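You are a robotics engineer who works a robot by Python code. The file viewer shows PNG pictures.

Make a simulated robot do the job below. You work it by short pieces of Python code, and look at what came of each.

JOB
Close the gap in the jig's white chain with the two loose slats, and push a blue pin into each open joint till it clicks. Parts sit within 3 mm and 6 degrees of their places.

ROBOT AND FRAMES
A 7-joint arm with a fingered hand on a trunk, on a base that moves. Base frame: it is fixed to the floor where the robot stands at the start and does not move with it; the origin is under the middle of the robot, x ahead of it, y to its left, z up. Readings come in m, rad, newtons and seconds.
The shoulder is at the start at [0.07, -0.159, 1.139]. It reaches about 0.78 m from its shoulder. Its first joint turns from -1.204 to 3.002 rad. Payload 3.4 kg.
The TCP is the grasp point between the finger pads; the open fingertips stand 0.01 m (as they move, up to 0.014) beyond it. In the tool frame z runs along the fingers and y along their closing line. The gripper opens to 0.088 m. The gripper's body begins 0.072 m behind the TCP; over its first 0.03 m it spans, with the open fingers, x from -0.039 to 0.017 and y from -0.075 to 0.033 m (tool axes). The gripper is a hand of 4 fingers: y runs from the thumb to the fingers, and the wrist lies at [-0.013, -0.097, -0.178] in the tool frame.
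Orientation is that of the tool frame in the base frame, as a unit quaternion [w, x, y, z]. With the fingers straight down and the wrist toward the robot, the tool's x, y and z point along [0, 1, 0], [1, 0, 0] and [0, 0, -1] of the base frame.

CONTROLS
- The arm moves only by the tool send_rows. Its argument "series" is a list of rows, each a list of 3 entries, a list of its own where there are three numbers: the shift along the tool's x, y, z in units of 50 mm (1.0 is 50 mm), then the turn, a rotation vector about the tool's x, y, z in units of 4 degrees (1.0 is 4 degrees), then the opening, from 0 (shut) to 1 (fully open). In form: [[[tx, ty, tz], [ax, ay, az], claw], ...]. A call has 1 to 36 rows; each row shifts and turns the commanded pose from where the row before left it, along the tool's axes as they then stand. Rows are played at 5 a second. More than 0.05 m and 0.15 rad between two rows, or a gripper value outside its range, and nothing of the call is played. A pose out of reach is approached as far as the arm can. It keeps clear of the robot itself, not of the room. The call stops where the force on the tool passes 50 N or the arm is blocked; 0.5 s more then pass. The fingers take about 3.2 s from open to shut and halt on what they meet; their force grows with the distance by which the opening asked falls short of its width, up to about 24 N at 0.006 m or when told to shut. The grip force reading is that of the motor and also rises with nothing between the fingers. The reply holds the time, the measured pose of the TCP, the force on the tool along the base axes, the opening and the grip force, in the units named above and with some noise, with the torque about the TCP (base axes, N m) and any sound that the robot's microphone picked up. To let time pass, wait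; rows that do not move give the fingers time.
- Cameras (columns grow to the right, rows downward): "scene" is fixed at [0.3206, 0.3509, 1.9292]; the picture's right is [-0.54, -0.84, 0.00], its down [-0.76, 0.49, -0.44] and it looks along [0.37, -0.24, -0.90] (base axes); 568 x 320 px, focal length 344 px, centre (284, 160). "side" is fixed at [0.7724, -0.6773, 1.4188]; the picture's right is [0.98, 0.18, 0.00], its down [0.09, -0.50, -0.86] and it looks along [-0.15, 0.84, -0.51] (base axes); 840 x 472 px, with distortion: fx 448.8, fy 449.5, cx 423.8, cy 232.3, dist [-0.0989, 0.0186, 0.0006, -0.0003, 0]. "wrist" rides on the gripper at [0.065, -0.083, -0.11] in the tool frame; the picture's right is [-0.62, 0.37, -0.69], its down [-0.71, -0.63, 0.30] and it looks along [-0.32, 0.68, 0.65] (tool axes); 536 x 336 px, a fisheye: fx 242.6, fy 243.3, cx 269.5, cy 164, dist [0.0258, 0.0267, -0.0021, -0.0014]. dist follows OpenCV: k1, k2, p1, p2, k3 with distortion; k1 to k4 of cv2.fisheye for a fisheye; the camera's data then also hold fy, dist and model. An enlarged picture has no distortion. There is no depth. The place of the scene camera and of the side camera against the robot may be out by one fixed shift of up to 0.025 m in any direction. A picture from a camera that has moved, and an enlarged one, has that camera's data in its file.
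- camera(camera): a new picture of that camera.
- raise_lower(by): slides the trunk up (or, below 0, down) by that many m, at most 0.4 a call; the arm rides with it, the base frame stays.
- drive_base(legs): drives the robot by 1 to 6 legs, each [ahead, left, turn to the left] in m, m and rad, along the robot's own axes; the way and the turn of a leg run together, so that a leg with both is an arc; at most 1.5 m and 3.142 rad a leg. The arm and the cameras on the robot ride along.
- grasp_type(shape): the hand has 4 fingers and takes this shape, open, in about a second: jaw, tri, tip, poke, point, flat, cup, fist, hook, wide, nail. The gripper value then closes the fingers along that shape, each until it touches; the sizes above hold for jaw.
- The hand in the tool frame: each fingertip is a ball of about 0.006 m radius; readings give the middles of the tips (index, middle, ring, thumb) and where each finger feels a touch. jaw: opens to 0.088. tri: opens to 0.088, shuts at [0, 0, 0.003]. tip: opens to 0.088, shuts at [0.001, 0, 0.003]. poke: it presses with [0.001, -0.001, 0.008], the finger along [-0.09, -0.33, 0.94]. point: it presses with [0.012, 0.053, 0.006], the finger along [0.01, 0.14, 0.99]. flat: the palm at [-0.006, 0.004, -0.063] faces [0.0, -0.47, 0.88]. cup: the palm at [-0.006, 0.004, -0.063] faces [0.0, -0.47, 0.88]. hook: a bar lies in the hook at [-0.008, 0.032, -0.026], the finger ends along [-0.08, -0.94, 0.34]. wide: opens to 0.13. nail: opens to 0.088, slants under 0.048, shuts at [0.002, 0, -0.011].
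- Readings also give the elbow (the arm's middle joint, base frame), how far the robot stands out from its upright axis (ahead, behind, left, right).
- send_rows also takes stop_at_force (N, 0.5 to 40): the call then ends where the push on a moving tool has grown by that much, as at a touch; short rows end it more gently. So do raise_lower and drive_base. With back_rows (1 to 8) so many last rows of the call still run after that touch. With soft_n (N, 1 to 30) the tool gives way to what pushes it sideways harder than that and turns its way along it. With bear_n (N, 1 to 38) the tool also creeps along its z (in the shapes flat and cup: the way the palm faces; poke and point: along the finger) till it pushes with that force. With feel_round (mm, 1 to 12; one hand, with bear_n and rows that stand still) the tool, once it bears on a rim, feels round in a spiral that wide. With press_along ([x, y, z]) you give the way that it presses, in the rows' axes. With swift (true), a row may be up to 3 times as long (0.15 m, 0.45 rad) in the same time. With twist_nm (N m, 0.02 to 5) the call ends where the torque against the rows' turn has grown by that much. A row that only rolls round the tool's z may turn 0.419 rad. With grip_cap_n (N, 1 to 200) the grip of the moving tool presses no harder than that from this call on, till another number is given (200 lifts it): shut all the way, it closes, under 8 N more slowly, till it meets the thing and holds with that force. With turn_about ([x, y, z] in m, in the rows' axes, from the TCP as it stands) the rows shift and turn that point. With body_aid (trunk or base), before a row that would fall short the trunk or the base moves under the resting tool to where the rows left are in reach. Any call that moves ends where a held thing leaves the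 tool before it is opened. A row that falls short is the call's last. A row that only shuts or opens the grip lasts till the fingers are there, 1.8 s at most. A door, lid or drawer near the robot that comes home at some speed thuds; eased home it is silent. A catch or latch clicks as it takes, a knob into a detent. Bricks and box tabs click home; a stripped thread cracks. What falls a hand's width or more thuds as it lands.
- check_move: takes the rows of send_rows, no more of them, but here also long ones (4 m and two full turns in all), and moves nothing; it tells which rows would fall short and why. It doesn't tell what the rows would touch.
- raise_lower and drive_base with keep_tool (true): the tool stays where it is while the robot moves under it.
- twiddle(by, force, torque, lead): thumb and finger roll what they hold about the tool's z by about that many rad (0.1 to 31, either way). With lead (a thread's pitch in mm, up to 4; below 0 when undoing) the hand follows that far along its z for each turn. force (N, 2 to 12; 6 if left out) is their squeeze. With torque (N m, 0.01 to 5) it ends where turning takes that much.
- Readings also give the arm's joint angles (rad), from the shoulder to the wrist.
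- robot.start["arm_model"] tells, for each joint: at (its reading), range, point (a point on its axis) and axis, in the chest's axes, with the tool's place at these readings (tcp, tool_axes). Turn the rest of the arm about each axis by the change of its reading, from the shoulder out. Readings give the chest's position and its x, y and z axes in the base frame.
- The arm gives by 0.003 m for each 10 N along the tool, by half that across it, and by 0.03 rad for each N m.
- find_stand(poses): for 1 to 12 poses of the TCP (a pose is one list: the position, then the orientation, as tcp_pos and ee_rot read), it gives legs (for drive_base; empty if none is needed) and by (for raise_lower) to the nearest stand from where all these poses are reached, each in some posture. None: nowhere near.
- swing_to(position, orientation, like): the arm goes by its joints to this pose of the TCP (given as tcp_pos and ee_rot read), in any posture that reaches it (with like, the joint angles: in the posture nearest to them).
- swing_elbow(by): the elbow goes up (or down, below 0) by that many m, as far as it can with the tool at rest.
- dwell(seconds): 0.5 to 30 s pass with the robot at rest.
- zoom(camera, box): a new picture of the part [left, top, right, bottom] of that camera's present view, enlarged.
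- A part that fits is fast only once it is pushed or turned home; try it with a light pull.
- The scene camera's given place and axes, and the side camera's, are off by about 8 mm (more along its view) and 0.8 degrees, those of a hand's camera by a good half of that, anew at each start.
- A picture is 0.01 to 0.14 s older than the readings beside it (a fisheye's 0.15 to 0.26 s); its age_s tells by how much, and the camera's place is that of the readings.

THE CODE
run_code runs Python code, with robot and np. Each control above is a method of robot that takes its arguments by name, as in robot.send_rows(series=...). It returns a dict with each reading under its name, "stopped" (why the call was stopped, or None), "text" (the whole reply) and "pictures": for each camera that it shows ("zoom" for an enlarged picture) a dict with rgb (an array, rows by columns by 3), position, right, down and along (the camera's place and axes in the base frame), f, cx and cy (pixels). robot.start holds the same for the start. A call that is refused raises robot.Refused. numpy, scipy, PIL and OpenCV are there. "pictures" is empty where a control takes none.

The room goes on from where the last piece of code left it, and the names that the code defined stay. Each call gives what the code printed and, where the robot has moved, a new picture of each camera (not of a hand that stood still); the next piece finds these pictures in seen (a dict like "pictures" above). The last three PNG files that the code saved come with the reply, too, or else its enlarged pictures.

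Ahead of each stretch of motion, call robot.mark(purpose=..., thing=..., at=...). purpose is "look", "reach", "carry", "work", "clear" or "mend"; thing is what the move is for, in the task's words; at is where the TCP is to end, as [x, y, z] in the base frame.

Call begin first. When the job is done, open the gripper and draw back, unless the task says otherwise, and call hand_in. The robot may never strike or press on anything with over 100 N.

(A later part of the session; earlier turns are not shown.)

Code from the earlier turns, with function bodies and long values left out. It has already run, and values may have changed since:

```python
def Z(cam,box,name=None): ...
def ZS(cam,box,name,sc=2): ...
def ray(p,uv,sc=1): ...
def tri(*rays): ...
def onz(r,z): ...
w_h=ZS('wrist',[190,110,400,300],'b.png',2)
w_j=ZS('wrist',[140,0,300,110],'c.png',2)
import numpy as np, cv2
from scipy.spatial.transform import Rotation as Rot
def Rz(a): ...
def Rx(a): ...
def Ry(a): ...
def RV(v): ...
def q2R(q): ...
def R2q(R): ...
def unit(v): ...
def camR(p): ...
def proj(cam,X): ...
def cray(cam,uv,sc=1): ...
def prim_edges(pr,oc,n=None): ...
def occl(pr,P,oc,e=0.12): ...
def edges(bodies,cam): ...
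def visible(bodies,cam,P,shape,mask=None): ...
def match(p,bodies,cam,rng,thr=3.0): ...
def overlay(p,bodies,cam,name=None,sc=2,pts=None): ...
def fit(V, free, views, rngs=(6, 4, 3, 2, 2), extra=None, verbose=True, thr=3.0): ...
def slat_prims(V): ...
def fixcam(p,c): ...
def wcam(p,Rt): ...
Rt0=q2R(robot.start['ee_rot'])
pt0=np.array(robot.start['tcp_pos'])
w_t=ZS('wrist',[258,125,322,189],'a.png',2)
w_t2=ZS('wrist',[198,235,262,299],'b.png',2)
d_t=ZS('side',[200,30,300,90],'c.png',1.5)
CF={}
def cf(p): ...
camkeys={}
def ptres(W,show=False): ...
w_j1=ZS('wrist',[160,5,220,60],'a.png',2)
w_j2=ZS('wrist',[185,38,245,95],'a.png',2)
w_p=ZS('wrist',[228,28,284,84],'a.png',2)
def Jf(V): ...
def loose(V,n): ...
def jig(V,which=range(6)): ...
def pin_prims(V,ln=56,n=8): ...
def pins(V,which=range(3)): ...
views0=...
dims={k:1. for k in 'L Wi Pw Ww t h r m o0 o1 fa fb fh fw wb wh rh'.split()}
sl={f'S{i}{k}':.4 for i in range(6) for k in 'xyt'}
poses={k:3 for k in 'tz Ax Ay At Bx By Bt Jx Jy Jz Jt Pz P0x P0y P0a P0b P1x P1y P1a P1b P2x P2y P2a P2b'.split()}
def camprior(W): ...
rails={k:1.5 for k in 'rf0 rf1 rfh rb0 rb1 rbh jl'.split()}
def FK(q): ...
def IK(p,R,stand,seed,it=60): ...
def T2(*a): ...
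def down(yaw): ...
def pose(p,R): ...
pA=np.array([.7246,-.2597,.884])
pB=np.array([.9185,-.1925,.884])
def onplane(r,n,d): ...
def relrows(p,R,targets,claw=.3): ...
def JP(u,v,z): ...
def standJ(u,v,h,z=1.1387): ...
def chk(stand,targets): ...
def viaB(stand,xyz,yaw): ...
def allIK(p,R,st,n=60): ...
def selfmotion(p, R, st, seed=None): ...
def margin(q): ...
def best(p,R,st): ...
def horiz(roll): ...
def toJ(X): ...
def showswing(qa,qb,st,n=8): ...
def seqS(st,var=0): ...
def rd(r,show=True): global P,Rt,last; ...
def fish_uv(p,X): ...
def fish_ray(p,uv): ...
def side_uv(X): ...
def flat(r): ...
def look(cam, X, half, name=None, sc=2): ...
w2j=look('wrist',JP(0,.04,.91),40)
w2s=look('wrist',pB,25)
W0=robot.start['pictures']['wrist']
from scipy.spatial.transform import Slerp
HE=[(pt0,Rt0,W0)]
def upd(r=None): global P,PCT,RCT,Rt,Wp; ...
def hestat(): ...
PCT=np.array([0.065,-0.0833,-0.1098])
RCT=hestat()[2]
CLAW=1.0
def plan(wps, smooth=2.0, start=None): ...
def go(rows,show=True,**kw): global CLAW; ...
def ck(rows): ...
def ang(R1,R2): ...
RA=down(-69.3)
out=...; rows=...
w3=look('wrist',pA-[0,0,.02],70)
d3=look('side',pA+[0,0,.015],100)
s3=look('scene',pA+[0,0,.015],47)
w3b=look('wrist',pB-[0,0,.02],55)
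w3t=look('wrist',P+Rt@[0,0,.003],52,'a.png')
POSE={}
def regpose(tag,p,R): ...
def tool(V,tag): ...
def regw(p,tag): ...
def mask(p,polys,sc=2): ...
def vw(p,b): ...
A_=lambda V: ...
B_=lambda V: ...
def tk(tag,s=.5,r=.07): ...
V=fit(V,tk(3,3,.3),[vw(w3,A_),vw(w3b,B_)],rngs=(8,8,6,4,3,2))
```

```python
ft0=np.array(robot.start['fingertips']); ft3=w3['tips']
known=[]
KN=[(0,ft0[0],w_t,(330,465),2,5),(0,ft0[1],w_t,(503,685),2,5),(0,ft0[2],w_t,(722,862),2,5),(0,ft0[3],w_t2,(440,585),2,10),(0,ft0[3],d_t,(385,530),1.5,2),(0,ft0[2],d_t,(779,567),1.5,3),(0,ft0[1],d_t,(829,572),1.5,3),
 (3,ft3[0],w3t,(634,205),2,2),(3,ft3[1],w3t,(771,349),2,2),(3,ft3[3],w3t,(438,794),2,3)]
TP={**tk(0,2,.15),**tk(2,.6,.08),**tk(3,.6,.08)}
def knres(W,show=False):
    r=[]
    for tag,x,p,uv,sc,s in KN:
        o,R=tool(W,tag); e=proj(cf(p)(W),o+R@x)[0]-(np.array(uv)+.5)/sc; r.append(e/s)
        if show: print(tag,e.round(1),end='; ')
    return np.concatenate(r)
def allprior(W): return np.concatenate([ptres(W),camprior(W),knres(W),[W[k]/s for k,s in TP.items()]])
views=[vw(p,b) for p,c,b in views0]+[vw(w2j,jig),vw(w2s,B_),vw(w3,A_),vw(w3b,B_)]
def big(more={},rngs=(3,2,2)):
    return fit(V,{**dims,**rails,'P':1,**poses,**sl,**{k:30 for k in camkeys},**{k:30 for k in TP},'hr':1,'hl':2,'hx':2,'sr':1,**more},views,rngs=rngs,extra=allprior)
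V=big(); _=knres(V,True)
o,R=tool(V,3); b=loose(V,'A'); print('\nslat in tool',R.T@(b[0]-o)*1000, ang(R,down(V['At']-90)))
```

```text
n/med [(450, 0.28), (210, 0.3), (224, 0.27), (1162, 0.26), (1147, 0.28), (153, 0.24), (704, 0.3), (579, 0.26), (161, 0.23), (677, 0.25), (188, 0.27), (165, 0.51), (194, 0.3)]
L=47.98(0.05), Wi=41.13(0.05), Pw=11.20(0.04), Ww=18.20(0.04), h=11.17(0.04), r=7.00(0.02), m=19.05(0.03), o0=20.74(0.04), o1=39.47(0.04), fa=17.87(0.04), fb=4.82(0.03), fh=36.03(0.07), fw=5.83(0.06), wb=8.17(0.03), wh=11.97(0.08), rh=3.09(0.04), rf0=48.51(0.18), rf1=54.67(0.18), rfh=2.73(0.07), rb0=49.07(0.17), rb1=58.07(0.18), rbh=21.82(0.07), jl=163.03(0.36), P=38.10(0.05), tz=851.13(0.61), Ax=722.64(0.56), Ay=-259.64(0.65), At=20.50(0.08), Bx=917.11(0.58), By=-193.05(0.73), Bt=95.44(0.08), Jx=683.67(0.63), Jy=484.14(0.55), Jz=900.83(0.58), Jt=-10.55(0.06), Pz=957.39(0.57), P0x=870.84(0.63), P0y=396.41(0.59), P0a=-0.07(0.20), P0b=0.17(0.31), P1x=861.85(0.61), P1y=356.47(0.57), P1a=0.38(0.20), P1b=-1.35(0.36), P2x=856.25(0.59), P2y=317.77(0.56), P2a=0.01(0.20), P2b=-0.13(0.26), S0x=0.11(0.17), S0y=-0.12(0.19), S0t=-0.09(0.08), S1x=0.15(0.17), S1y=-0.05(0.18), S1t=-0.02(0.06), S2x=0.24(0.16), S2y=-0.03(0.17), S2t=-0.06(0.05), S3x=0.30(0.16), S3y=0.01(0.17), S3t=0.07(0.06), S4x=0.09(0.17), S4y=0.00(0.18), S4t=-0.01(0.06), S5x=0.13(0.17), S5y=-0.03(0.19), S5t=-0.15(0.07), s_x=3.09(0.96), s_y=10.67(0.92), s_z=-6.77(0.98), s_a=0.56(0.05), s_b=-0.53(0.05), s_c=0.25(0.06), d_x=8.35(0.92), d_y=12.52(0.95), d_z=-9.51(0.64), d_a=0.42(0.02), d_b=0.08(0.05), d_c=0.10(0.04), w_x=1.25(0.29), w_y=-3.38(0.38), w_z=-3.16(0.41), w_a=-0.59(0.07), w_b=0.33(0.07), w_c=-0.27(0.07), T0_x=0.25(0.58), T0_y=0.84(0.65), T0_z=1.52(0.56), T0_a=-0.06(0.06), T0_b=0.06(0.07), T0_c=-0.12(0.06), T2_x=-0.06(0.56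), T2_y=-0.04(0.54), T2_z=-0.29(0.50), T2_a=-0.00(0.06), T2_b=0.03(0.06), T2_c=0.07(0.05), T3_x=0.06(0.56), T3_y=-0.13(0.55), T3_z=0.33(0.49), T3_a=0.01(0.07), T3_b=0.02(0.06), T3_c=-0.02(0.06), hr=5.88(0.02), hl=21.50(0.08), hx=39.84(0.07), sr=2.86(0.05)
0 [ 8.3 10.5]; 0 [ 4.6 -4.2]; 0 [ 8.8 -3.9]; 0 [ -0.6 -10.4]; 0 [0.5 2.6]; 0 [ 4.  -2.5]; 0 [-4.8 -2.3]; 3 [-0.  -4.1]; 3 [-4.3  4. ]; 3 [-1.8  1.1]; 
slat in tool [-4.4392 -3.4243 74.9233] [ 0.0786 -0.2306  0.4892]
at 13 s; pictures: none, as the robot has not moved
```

```python
Jo,JR=Jf(V)
gA=loose(V,'A')[0]+[0,0,.032]; RA=down(V['At']-90); gA=gA+RA@[-.0003,.0006,0]
robot.mark(purpose='reach',thing='first loose slat',at=gA.tolist())
rows,out=plan([(gA+[0,0,.02],RA,.3,.012),(gA,RA,.24,.008)])
go(rows); print('err',(P-out[-1][0])*1000,ang(Rt,out[-1][1]))
def still(c,n=1): return [[[0,0,0],[0,0,0],c]]*n
if np.abs(P-gA).max()<.002 and not last['stopped']:
    go(still(0,2)); print('err',(P-out[-1][0])*1000,ang(Rt,out[-1][1]))
w4=regw(look('wrist',gA-[0,0,.015],80),4); overlay(w4,A_(V),cf(w4)(V),'a.png',pts=P+w4['tips']@Rt.T)
d4=look('side',gA,80); overlay(d4,A_(V),cf(d4)(V),'b.png',1.5,pts=P+w4['tips']@Rt.T);
```

```text
time_s: 14.5
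tcp_pos: [0.7233, -0.2593, 0.8815]
contact_force: [0.3, 0.9, 1.1]
ft_torque: [0.0, 0.0, 0.01]
width: 0.0214
grasp_force: 0.0
fingertips: [[0.0071, 0.017, 0.0043], [-0.007, 0.0159, 0.0042], [-0.0209, -0.0059, -0.0452], [-0.0001, -0.0154, 0.0024]]
joint angles: [2.339, 2.321, 0.922, 1.658, 0.506, 1.251, -2.047]
elbow: [0.3951, -0.0834, 1.0682]
joints allow a turn about the tool's z of: [1.222, -0.698]
stopped: None | P [ 0.7235 -0.2602  0.8811] jig [ 0.1754 -0.7244  0.8811]
err [ 0.8962  0.1533 -2.0097] [-0.2943  0.1785  0.0154]
at 15 s; pictures: scene, wrist, side, a.png, b.png
```

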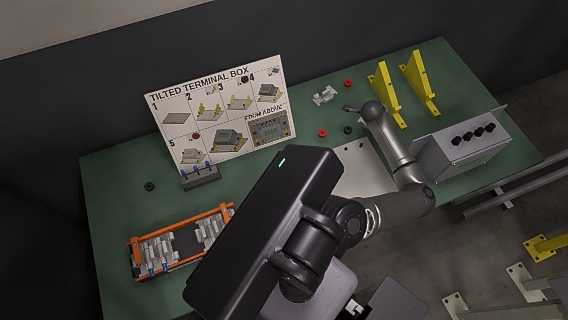

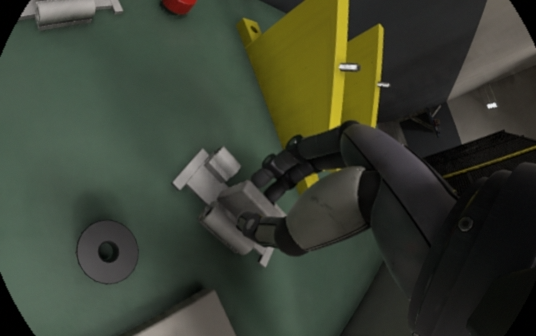

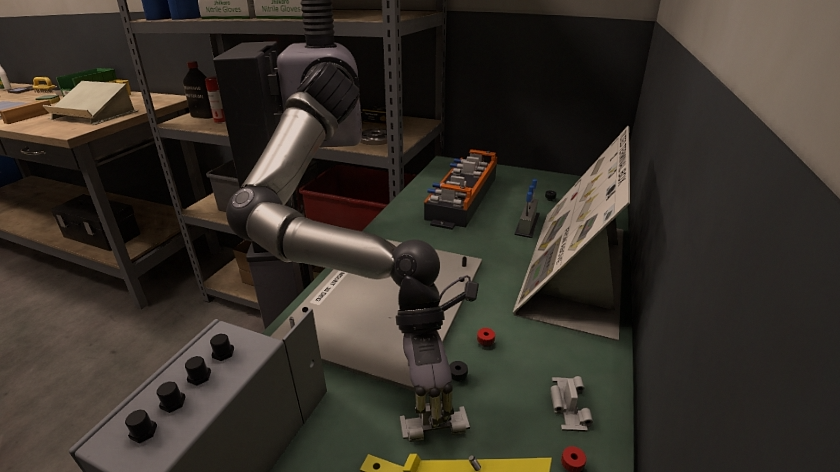

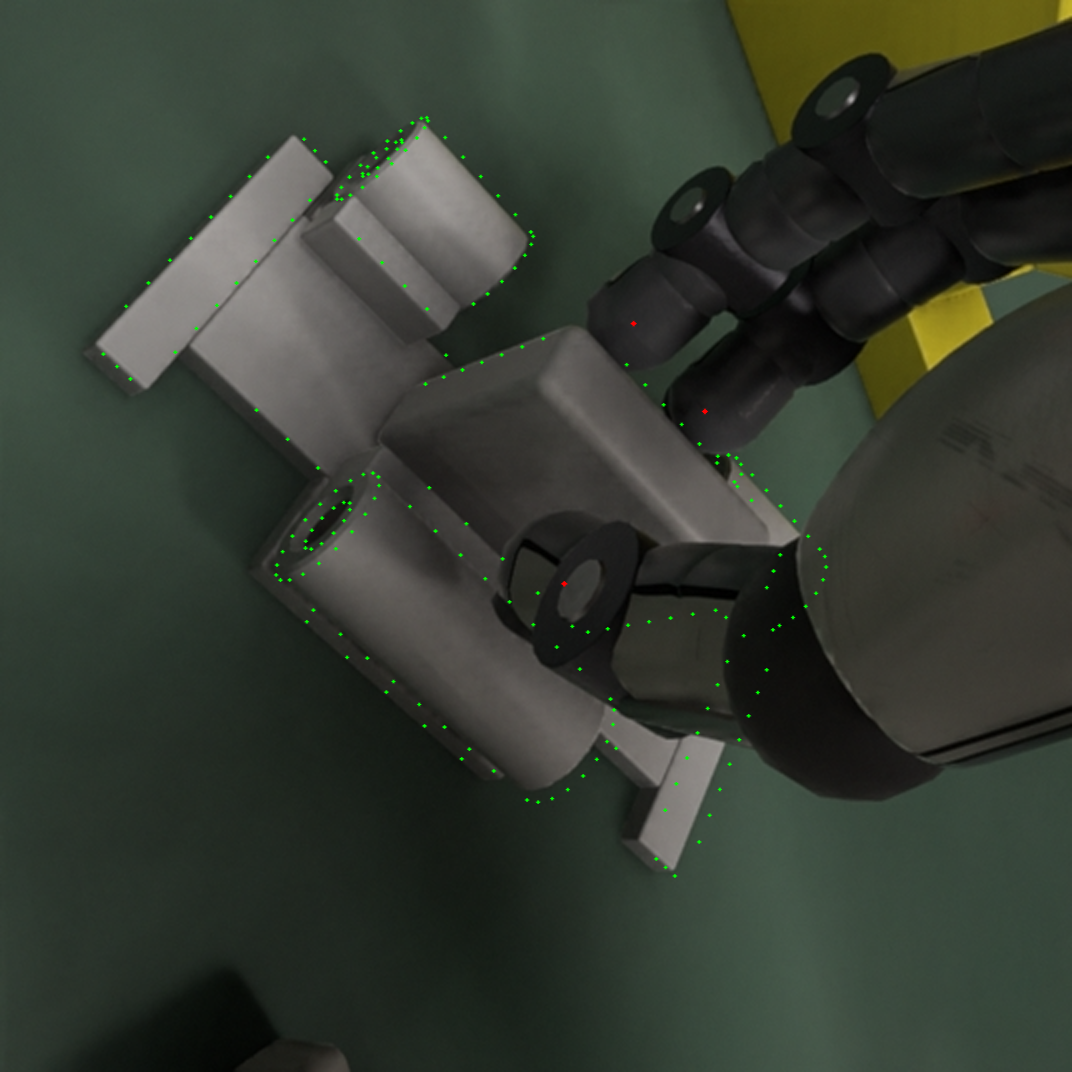

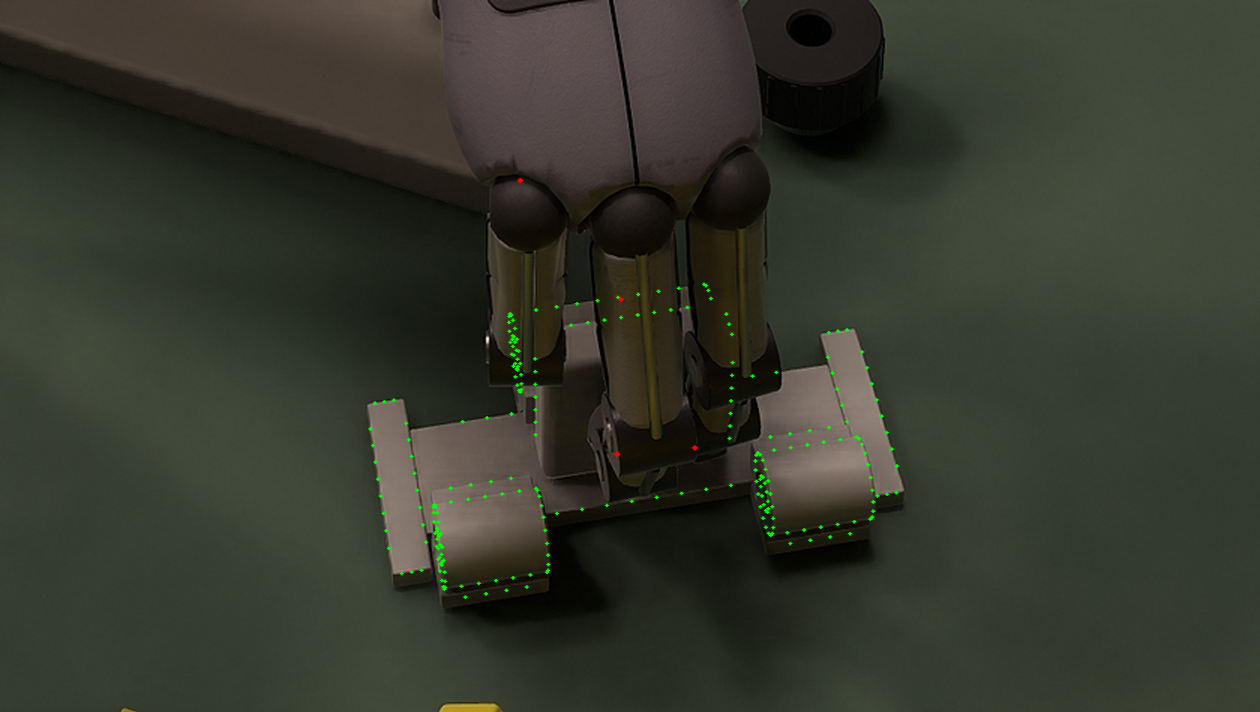

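```python
mask(w4,[[(485,600),(510,520),(570,500),(650,530),(800,530),(800,300),(1072,300),(1072,820),(800,820),(720,745),(600,715),(530,670)]])
V=fit(V,tk(4,1.5,.1),[vw(w4,A_)],rngs=(8,8,6,4,3,2))
o,R=tool(V,4); b=loose(V,'A'); e=R.T@(b[0]-o)*1000; print('slat in tool',e, ang(R,RA))
if abs(e[0])<2 and abs(e[1])<2 and 29.5<e[2]<35:
    go(still(0,2))
    w5=regw(look('wrist',gA-[0,0,.015],80),5); overlay(w5,A_(V),cf(w5)(V),'a.png',pts=P+w5['tips']@Rt.T)
    d5=look('side',gA,80); overlay(d5,A_(V),cf(d5)(V),'b.png',1.5,pts=P+w5['tips']@Rt.T)
```

```text
n/med [(146, 0.44)]
T4_x=0.03(0.05), T4_y=2.07(0.12), T4_z=3.32(0.15), T4_a=-0.01(0.09), T4_b=-0.02(0.08), T4_c=-0.02(0.07)
slat in tool [-1.1994  1.0245 33.3233] [-0.3064  0.157  -0.0014]
time_s: 16.3
tcp_pos: [0.7233, -0.2594, 0.8815]
contact_force: [0.0, 0.3, -0.2]
mean force: [-0.16, -0.12, 0.08]
ft_torque: [-0.01, 0.0, 0.0]
width: 0.0011
grasp_force: 24.3
fingertips: [[0.007, 0.0058, 0.0044], [-0.0059, 0.0074, 0.0032], [-0.0216, -0.0055, -0.0516], [-0.0004, -0.01, 0.002]]
touch: [[0.0071, 0.0028, 0.0047], [-0.006, 0.0041, 0.0034], -, [-0.0002, -0.0057, 0.0035]]
joint angles: [2.339, 2.321, 0.922, 1.658, 0.506, 1.251, -2.047]
elbow: [0.3951, -0.0834, 1.0682]
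joints allow a turn about the tool's z of: [1.222, -0.698]
stopped: None | P [ 0.7235 -0.2602  0.8812] jig [ 0.1754 -0.7245  0.8812]
at 16 s; pictures: scene, wrist, side, a.png, b.png
```

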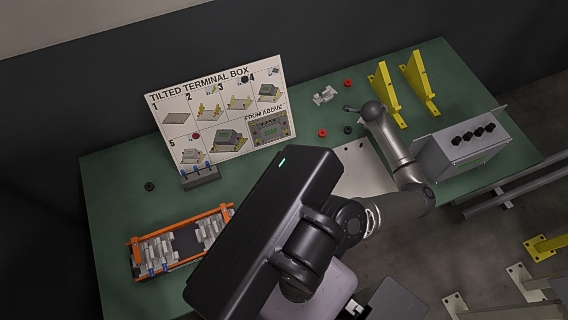

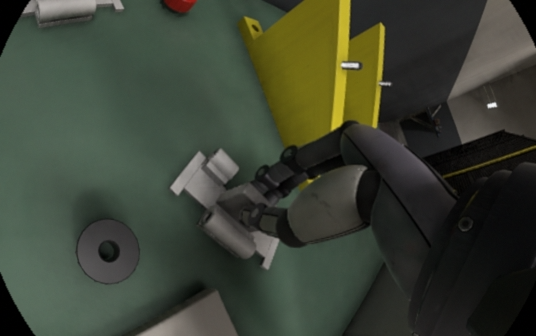

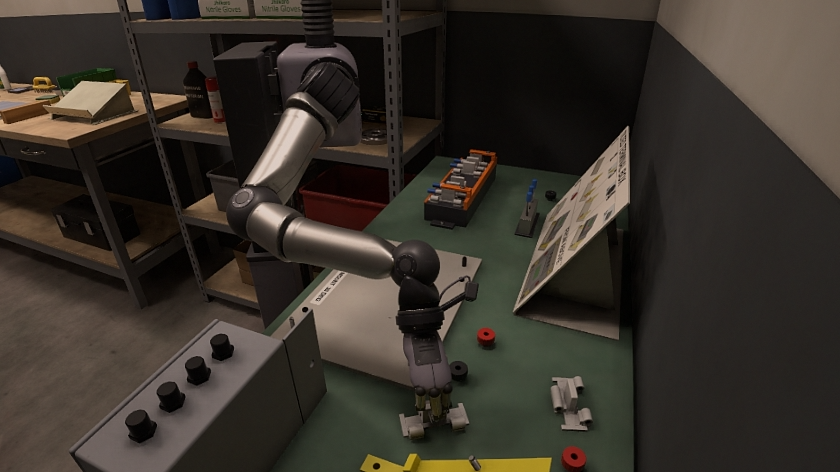

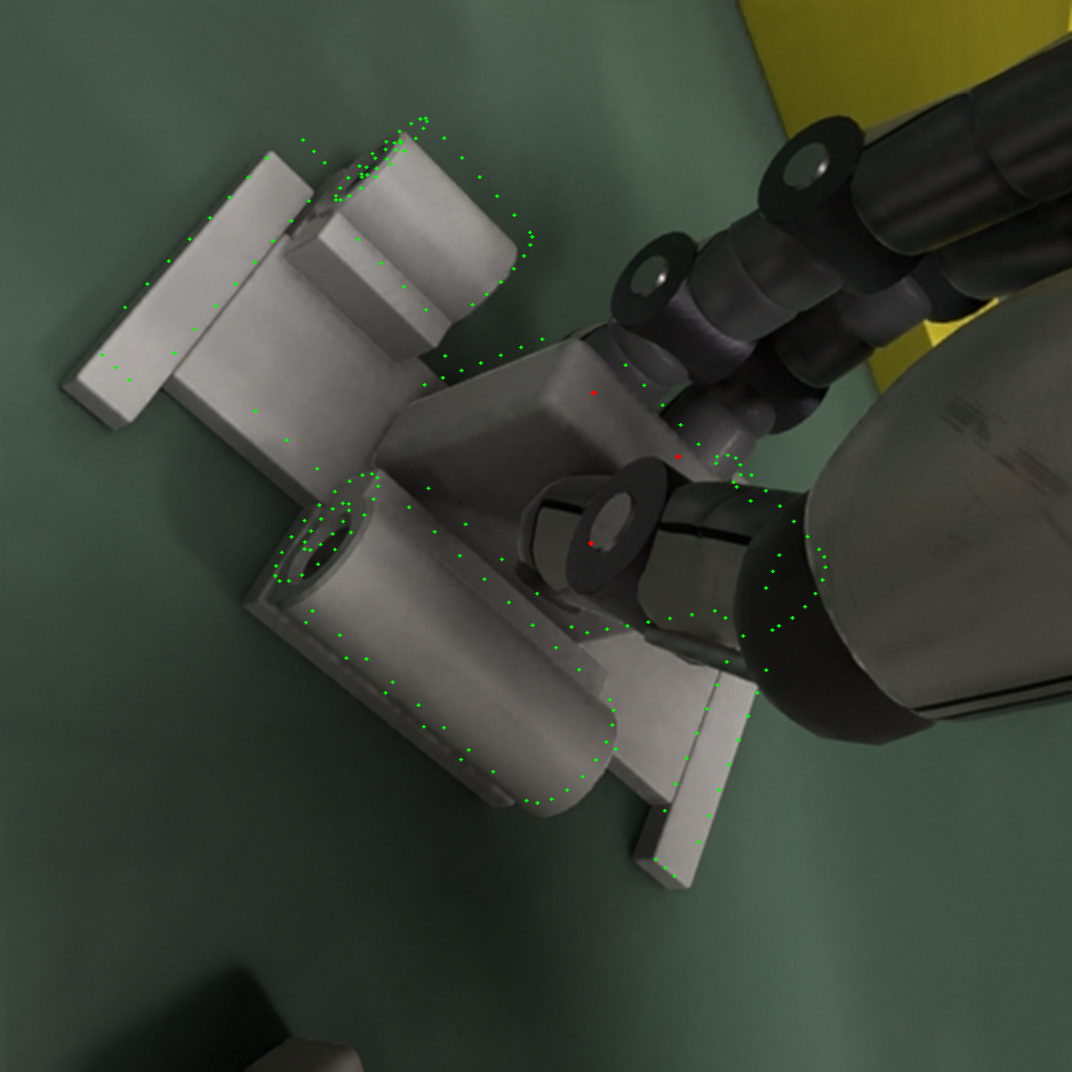

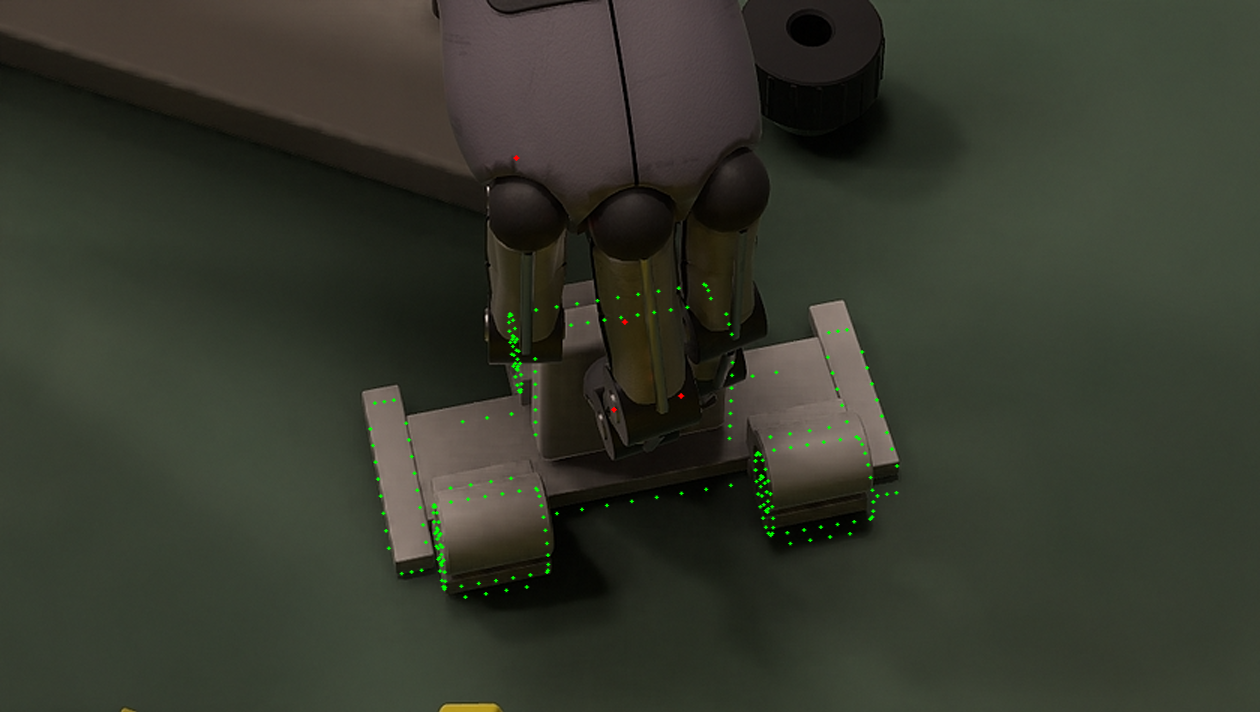

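```python
R_SH=np.array([[1,0,0],[0,-1,0],[0,0,-1.]])  # slat axes in the tool frame
def inhand(V,h='H'): return np.array([V[h+'x'],V[h+'y'],V[h+'z']])/1000,RV(np.radians([V[h+'a'],V[h+'b'],V[h+'c']]))@R_SH
def held(V,tag,h='H'):
    o,R=tool(V,tag); p,Rs=inhand(V,h); return (o+R@p,R@Rs,slat_prims(V))
regw(w5,4)
V.update(Hx=-1.5,Hy=-3,Hz=32,Ha=3,Hb=0,Hc=-1.5)
mask(w5,[[(505,570),(525,485),(580,465),(660,445),(680,475),(800,480),(800,250),(1072,250),(1072,760),(800,760),(750,685),(630,645),(540,620)],[(560,330),(620,230),(1072,0),(1072,480),(750,500)]])
mask(d5,[[(480,0),(775,0),(775,360),(745,420),(680,465),(600,465),(575,370),(480,370)]],1.5)
HK={'H'+k:3 for k in 'xyzabc'}
V=fit(V,HK,[vw(w5,lambda V:[held(V,4)]),vw(d5,lambda V:[held(V,4)])],rngs=(10,8,8,6,4,3,2))
overlay(w5,[held(V,4)],cf(w5)(V),'a.png'); overlay(d5,[held(V,4)],cf(d5)(V),'b.png',1.5)
def tool_for(ps,Rs):
    p,R=inhand(V); Rn=Rs@R.T; return ps-Rn@p,Rn
P,Rt=tool(V,4)
U0=.00025
ph,Rh=tool_for(JP(U0,V['P']/2000,Jo[2]+.030),JR)
rows,out=plan([(P+[0,0,.04],Rt,0,.015),(JP(.175,-.62,.98),down(-70),0,.035),(JP(.17,-.36,1.02),down(-72),0,.042),(JP(.07,-.13,1.025),down(-88),0,.042),(ph+[0,0,.03],Rh,0,.035),(ph,Rh,0,.012)])
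ck(rows)
for p,R,c in out: print(toJ(p).round(3),end=' ')
```

```text
n/med [(151, 0.71), (152, 0.52)]
Hx=-1.29(0.04), Hy=-2.24(0.06), Hz=31.42(0.05), Ha=1.51(0.18), Hb=0.22(0.09), Hc=-2.20(0.06)
28 rows: every row is in reach
[ 0.175 -0.722  0.888] [ 0.175 -0.722  0.899] [ 0.175 -0.722  0.914] [ 0.175 -0.71   0.929] [ 0.175 -0.684  0.945] [ 0.175 -0.654  0.962] [ 0.175 -0.621  0.976] [ 0.174 -0.584  0.985] [ 0.174 -0.544  0.992] [ 0.173 -0.503  0.998] [ 0.172 -0.462  1.004] [ 0.171 -0.422  1.011] [ 0.169 -0.381  1.016] [ 0.161 -0.342  1.02 ] [ 0.146 -0.304  1.021] [ 0.129 -0.266  1.022] [ 0.113 -0.228  1.023] [ 0.096 -0.191  1.024] [ 0.08  -0.153  1.024] [ 0.065 -0.119  1.022] [ 0.05  -0.088  1.016] [ 0.036 -0.057  1.009] [ 0.022 -0.027  1.002] [0.009 0.001 0.995] [0.002 0.016 0.986] [0.002 0.018 0.974] [0.002 0.018 0.965] [0.002 0.018 0.962]
at 16 s; pictures: scene, wrist, side, a.png, b.png
```

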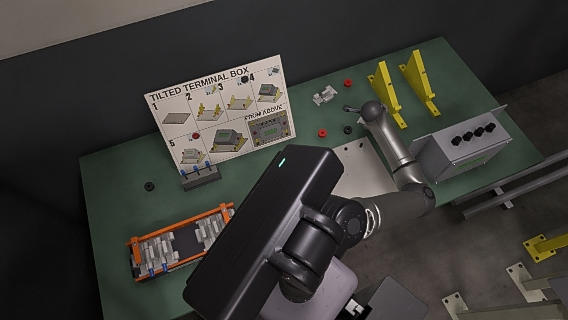

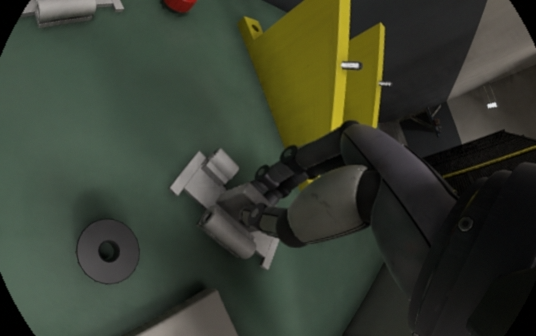

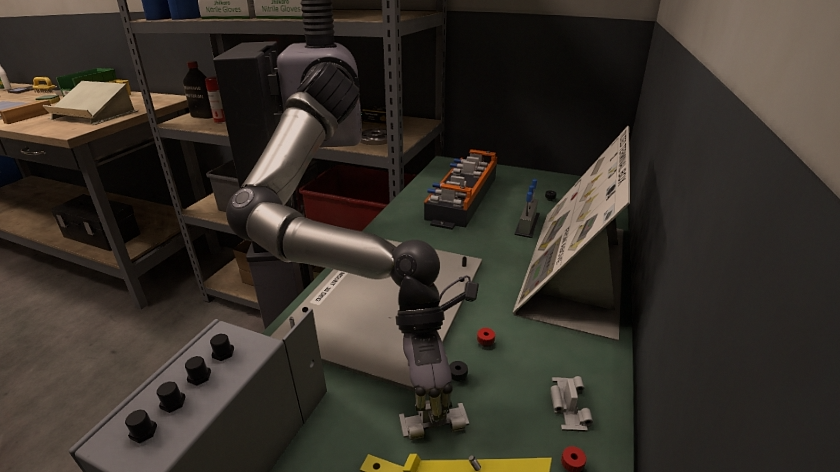

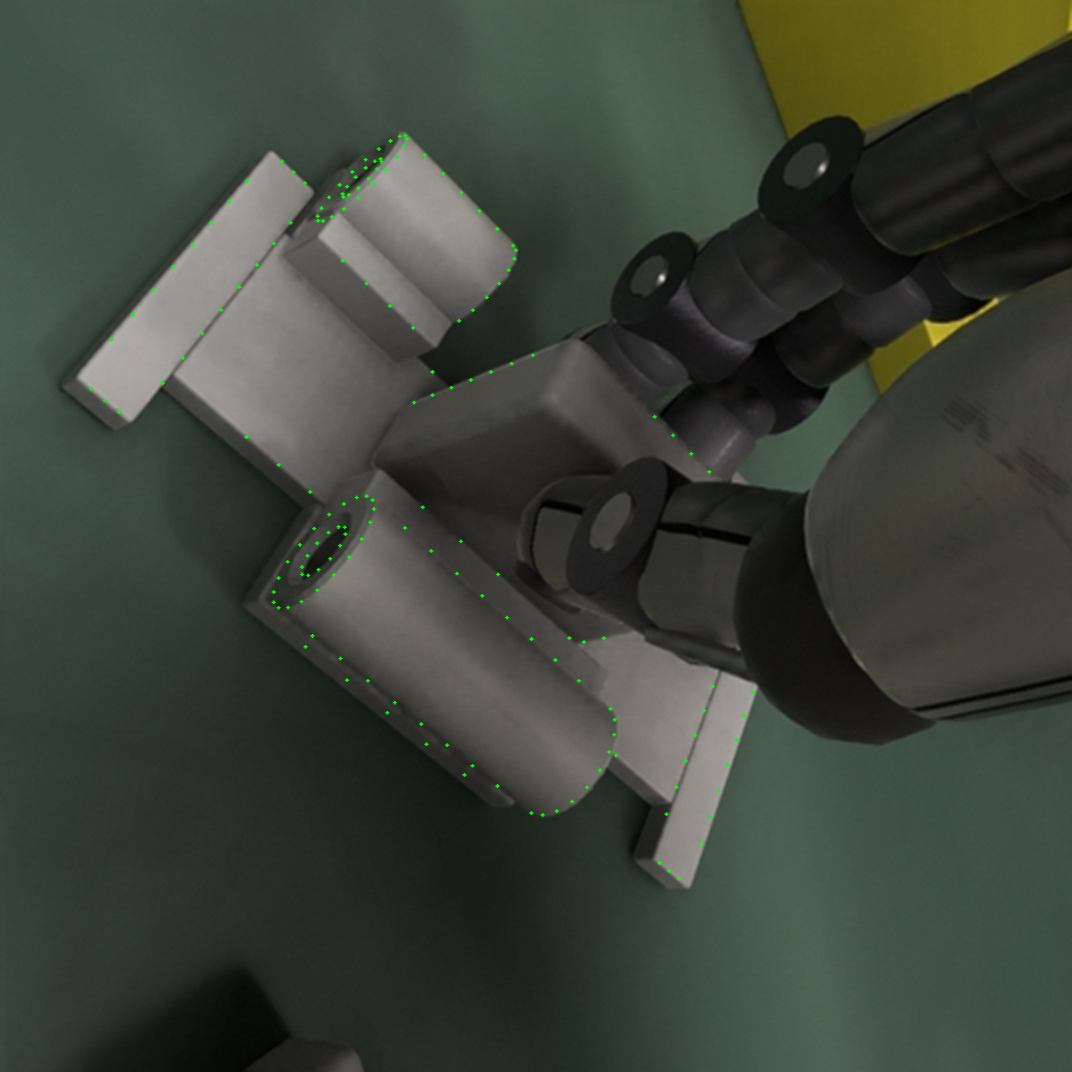

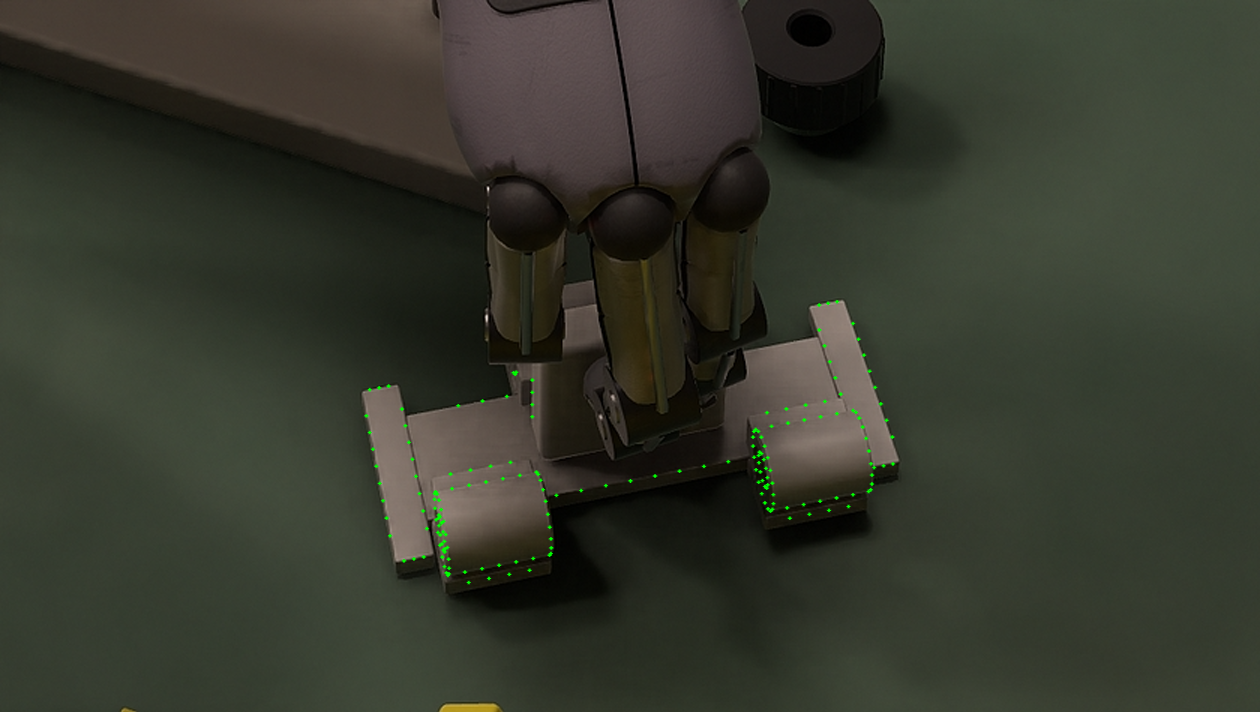

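```python
ph,Rh=tool_for(JP(U0,V['P']/2000,Jo[2]+.032),JR)
robot.mark(purpose='carry',thing='first loose slat',at=(ph-[0,0,.032]).tolist())
rows,out=plan([(P+[0,0,.04],Rt,0,.015),(JP(.175,-.62,.98),down(-70),0,.035),(JP(.17,-.36,1.02),down(-72),0,.042),(JP(.07,-.13,1.025),down(-88),0,.042),(ph+[0,0,.03],Rh,0,.035),(ph,Rh,0,.012)])
if ck(rows):
    go(rows); print('err',(P-out[-1][0])*1000,ang(Rt,out[-1][1]))
    w6=regw(look('wrist',P+Rt@[0,0,.035],100),6); B6=lambda V:[held(V,6)]+jig(V)
    overlay(w6,B6(V),cf(w6)(V),'a.png')
    d6=look('side',JP(0,.02,.935),68); overlay(d6,B6(V),cf(d6)(V),'b.png',1.5)
    s6=look('scene',JP(0,.02,.93),47); overlay(s6,B6(V),cf(s6)(V),'c.png',2)
```

```text
28 rows: every row is in reach
time_s: 23.1
tcp_pos: [0.6889, 0.498, 0.9649]
contact_force: [0.4, -0.4, -0.5]
ft_torque: [0.0, 0.02, 0.02]
width: 0.0003
grasp_force: 24.1
fingertips: [[0.0068, 0.0069, 0.0042], [-0.0057, 0.0066, 0.0029], [-0.0212, -0.0036, -0.055], [0.0006, -0.0099, 0.0027]]
touch: [[0.0075, 0.0038, 0.0043], [-0.0058, 0.0031, 0.0027], -, [0.0009, -0.0068, 0.0027]]
joint angles: [1.78, -0.274, 1.044, 1.122, 2.161, 1.817, 0.173]
elbow: [0.6652, 0.3265, 1.2451]
joints allow a turn about the tool's z of: [3.316, -5.061]
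stopped: None | P [0.6873 0.4977 0.9631] jig [0.0011 0.014  0.9631]
err [-1.1204 -3.4028 -1.1624] [ 0.1816  0.0744 -0.1355]
at 23 s; pictures: scene, wrist, side, a.png, b.png, c.png
```

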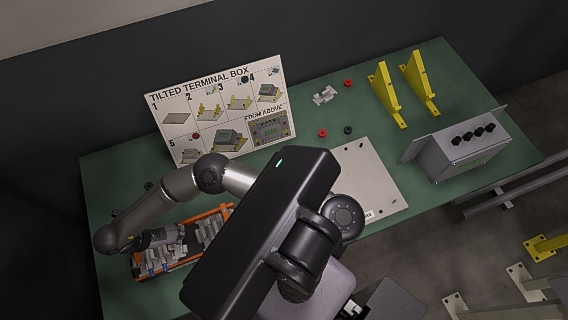

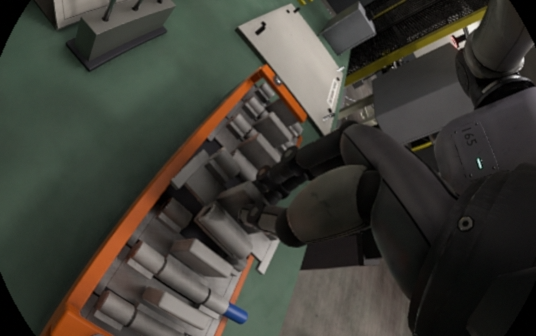

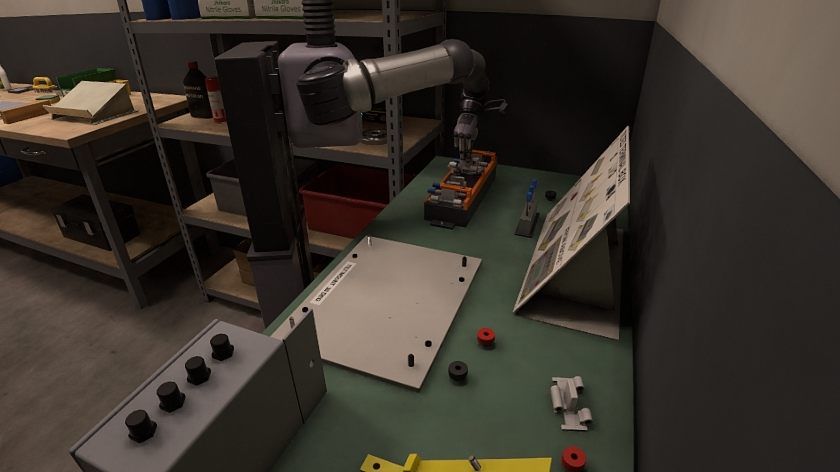

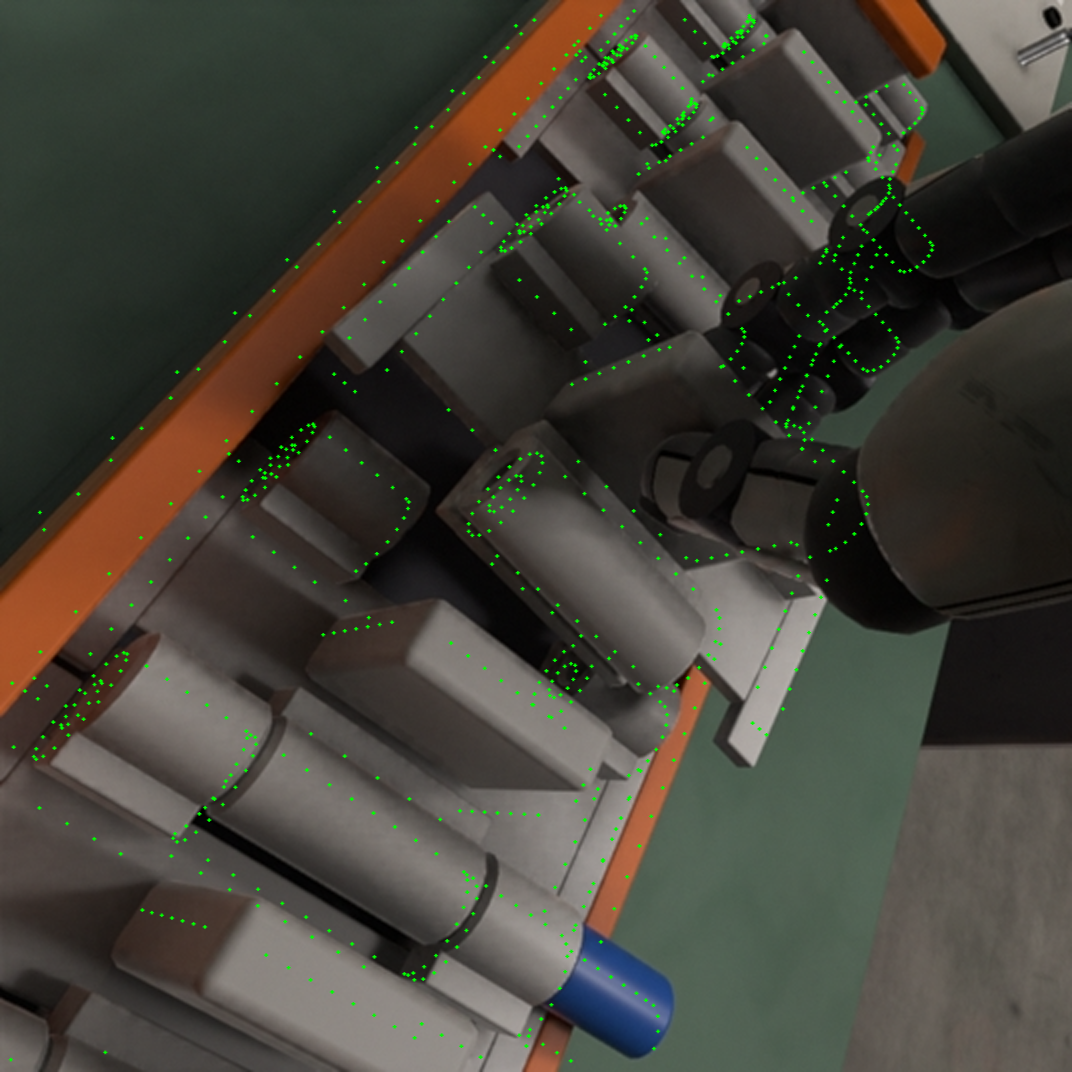

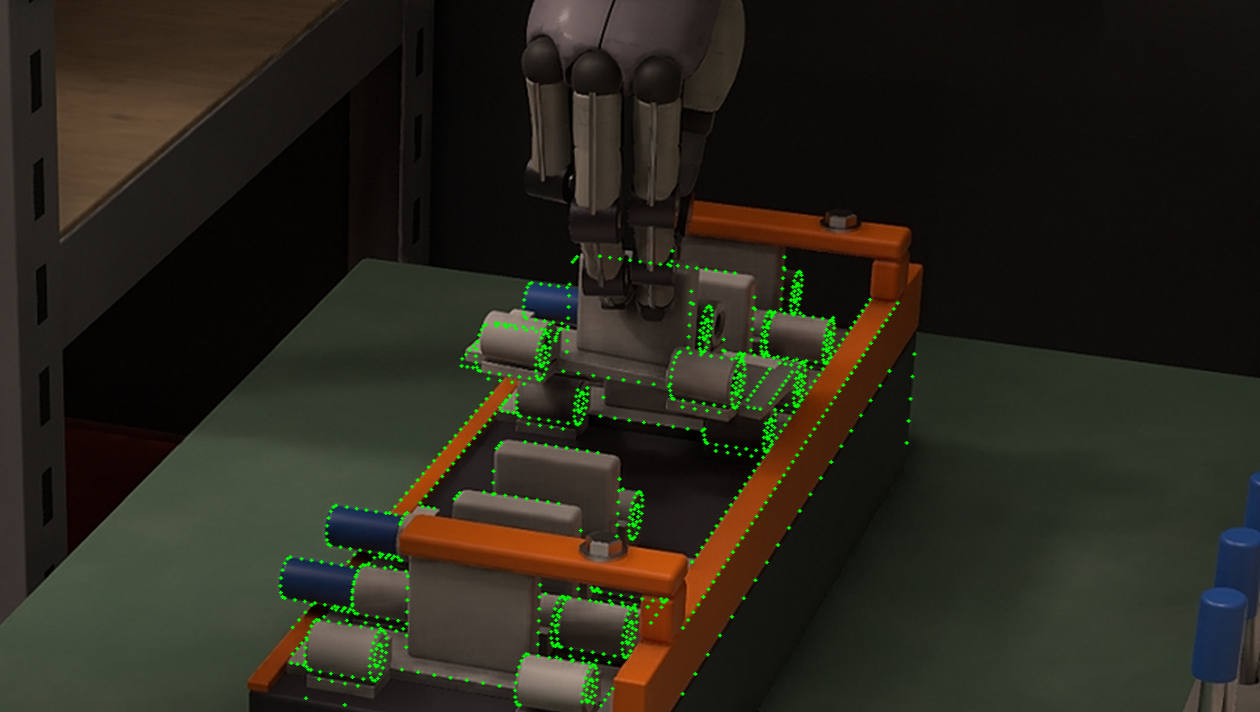

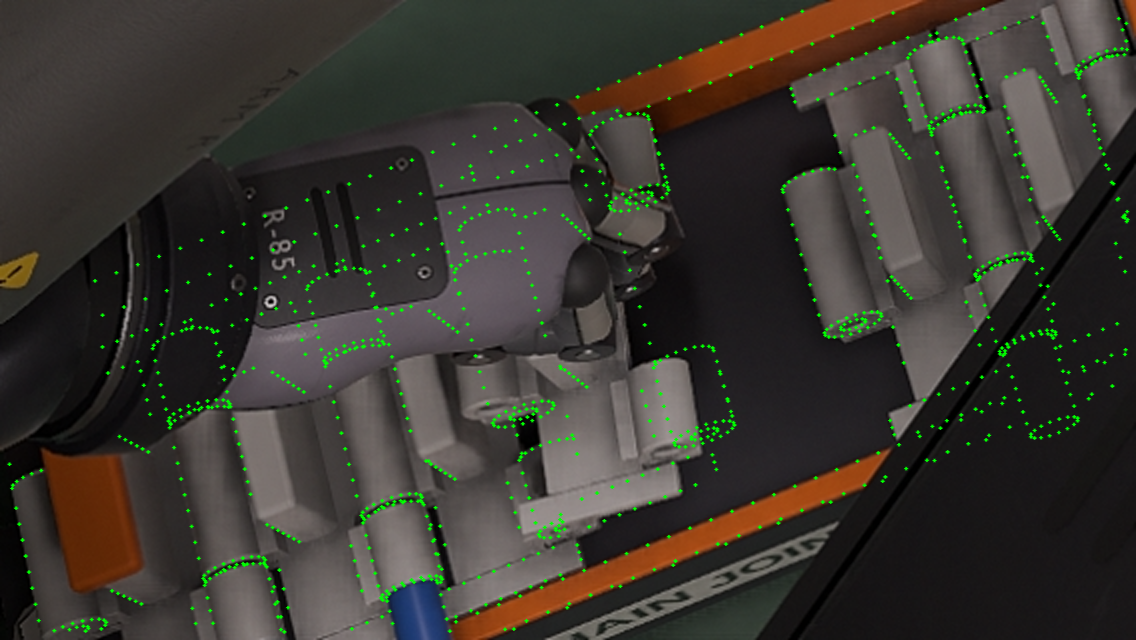

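```python
mask(w6,[[(630,510),(645,440),(720,410),(860,435),(860,300),(1072,250),(1072,640),(880,645),(810,595),(720,560),(660,545)],[(705,330),(730,260),(820,240),(840,180),(1072,90),(1072,330),(800,450)]])
mask(d6,[[(515,0),(750,0),(750,110),(690,230),(680,325),(575,315),(515,200)]],1.5)
mask(s6,[[(0,0),(420,0),(580,90),(610,180),(690,220),(640,310),(610,370),(400,370),(230,420),(100,465),(0,450)],[(720,640),(1136,120),(1136,640)]])
V.update(T6_x=2.5,T6_y=3.,T6_z=1)
Bj=lambda V:jig(V)+[(lambda b:(b[0],b[1],[(p[0],p[1],p[2],(0,0,0))+tuple(p[4:]) if p[0] in 'br' else p[:6]+((0,0,0),) for p in b[2] if p[0]!='o']))(held(V,6))]
V=fit(V,tk(6,3,.2),[vw(w6,Bj)],rngs=(12,10,8,8,6,4,3,2))
overlay(w6,B6(V),cf(w6)(V),'a.png')
w6b=regw(look('wrist',P+Rt@[0,0,.035],100),6); s6b=look('scene',JP(0,.02,.93),47,'c.png')
print(np.abs(w6b['rgb'].astype(int)-w6['rgb']).mean(),np.abs(s6b['rgb'].astype(int)-s6['rgb']).mean(), w6['age_s'],w6b['age_s'],s6['age_s'],s6b['age_s'],d6['age_s'])
overlay(w6b,B6(V),cf(w6)(V),'b.png');overlay(s6b,B6(V),cf(s6)(V),'c.png');
```

```text
n/med [(577, 0.48)]
T6_x=2.25(0.07), T6_y=3.73(0.04), T6_z=0.31(0.10), T6_a=0.02(0.04), T6_b=-0.00(0.08), T6_c=-0.02(0.03)
2.543433717606 0.7978946596244132 0.219 0.219 0.088 0.088 0.092
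at 23 s; pictures: a.png, b.png, c.png
```

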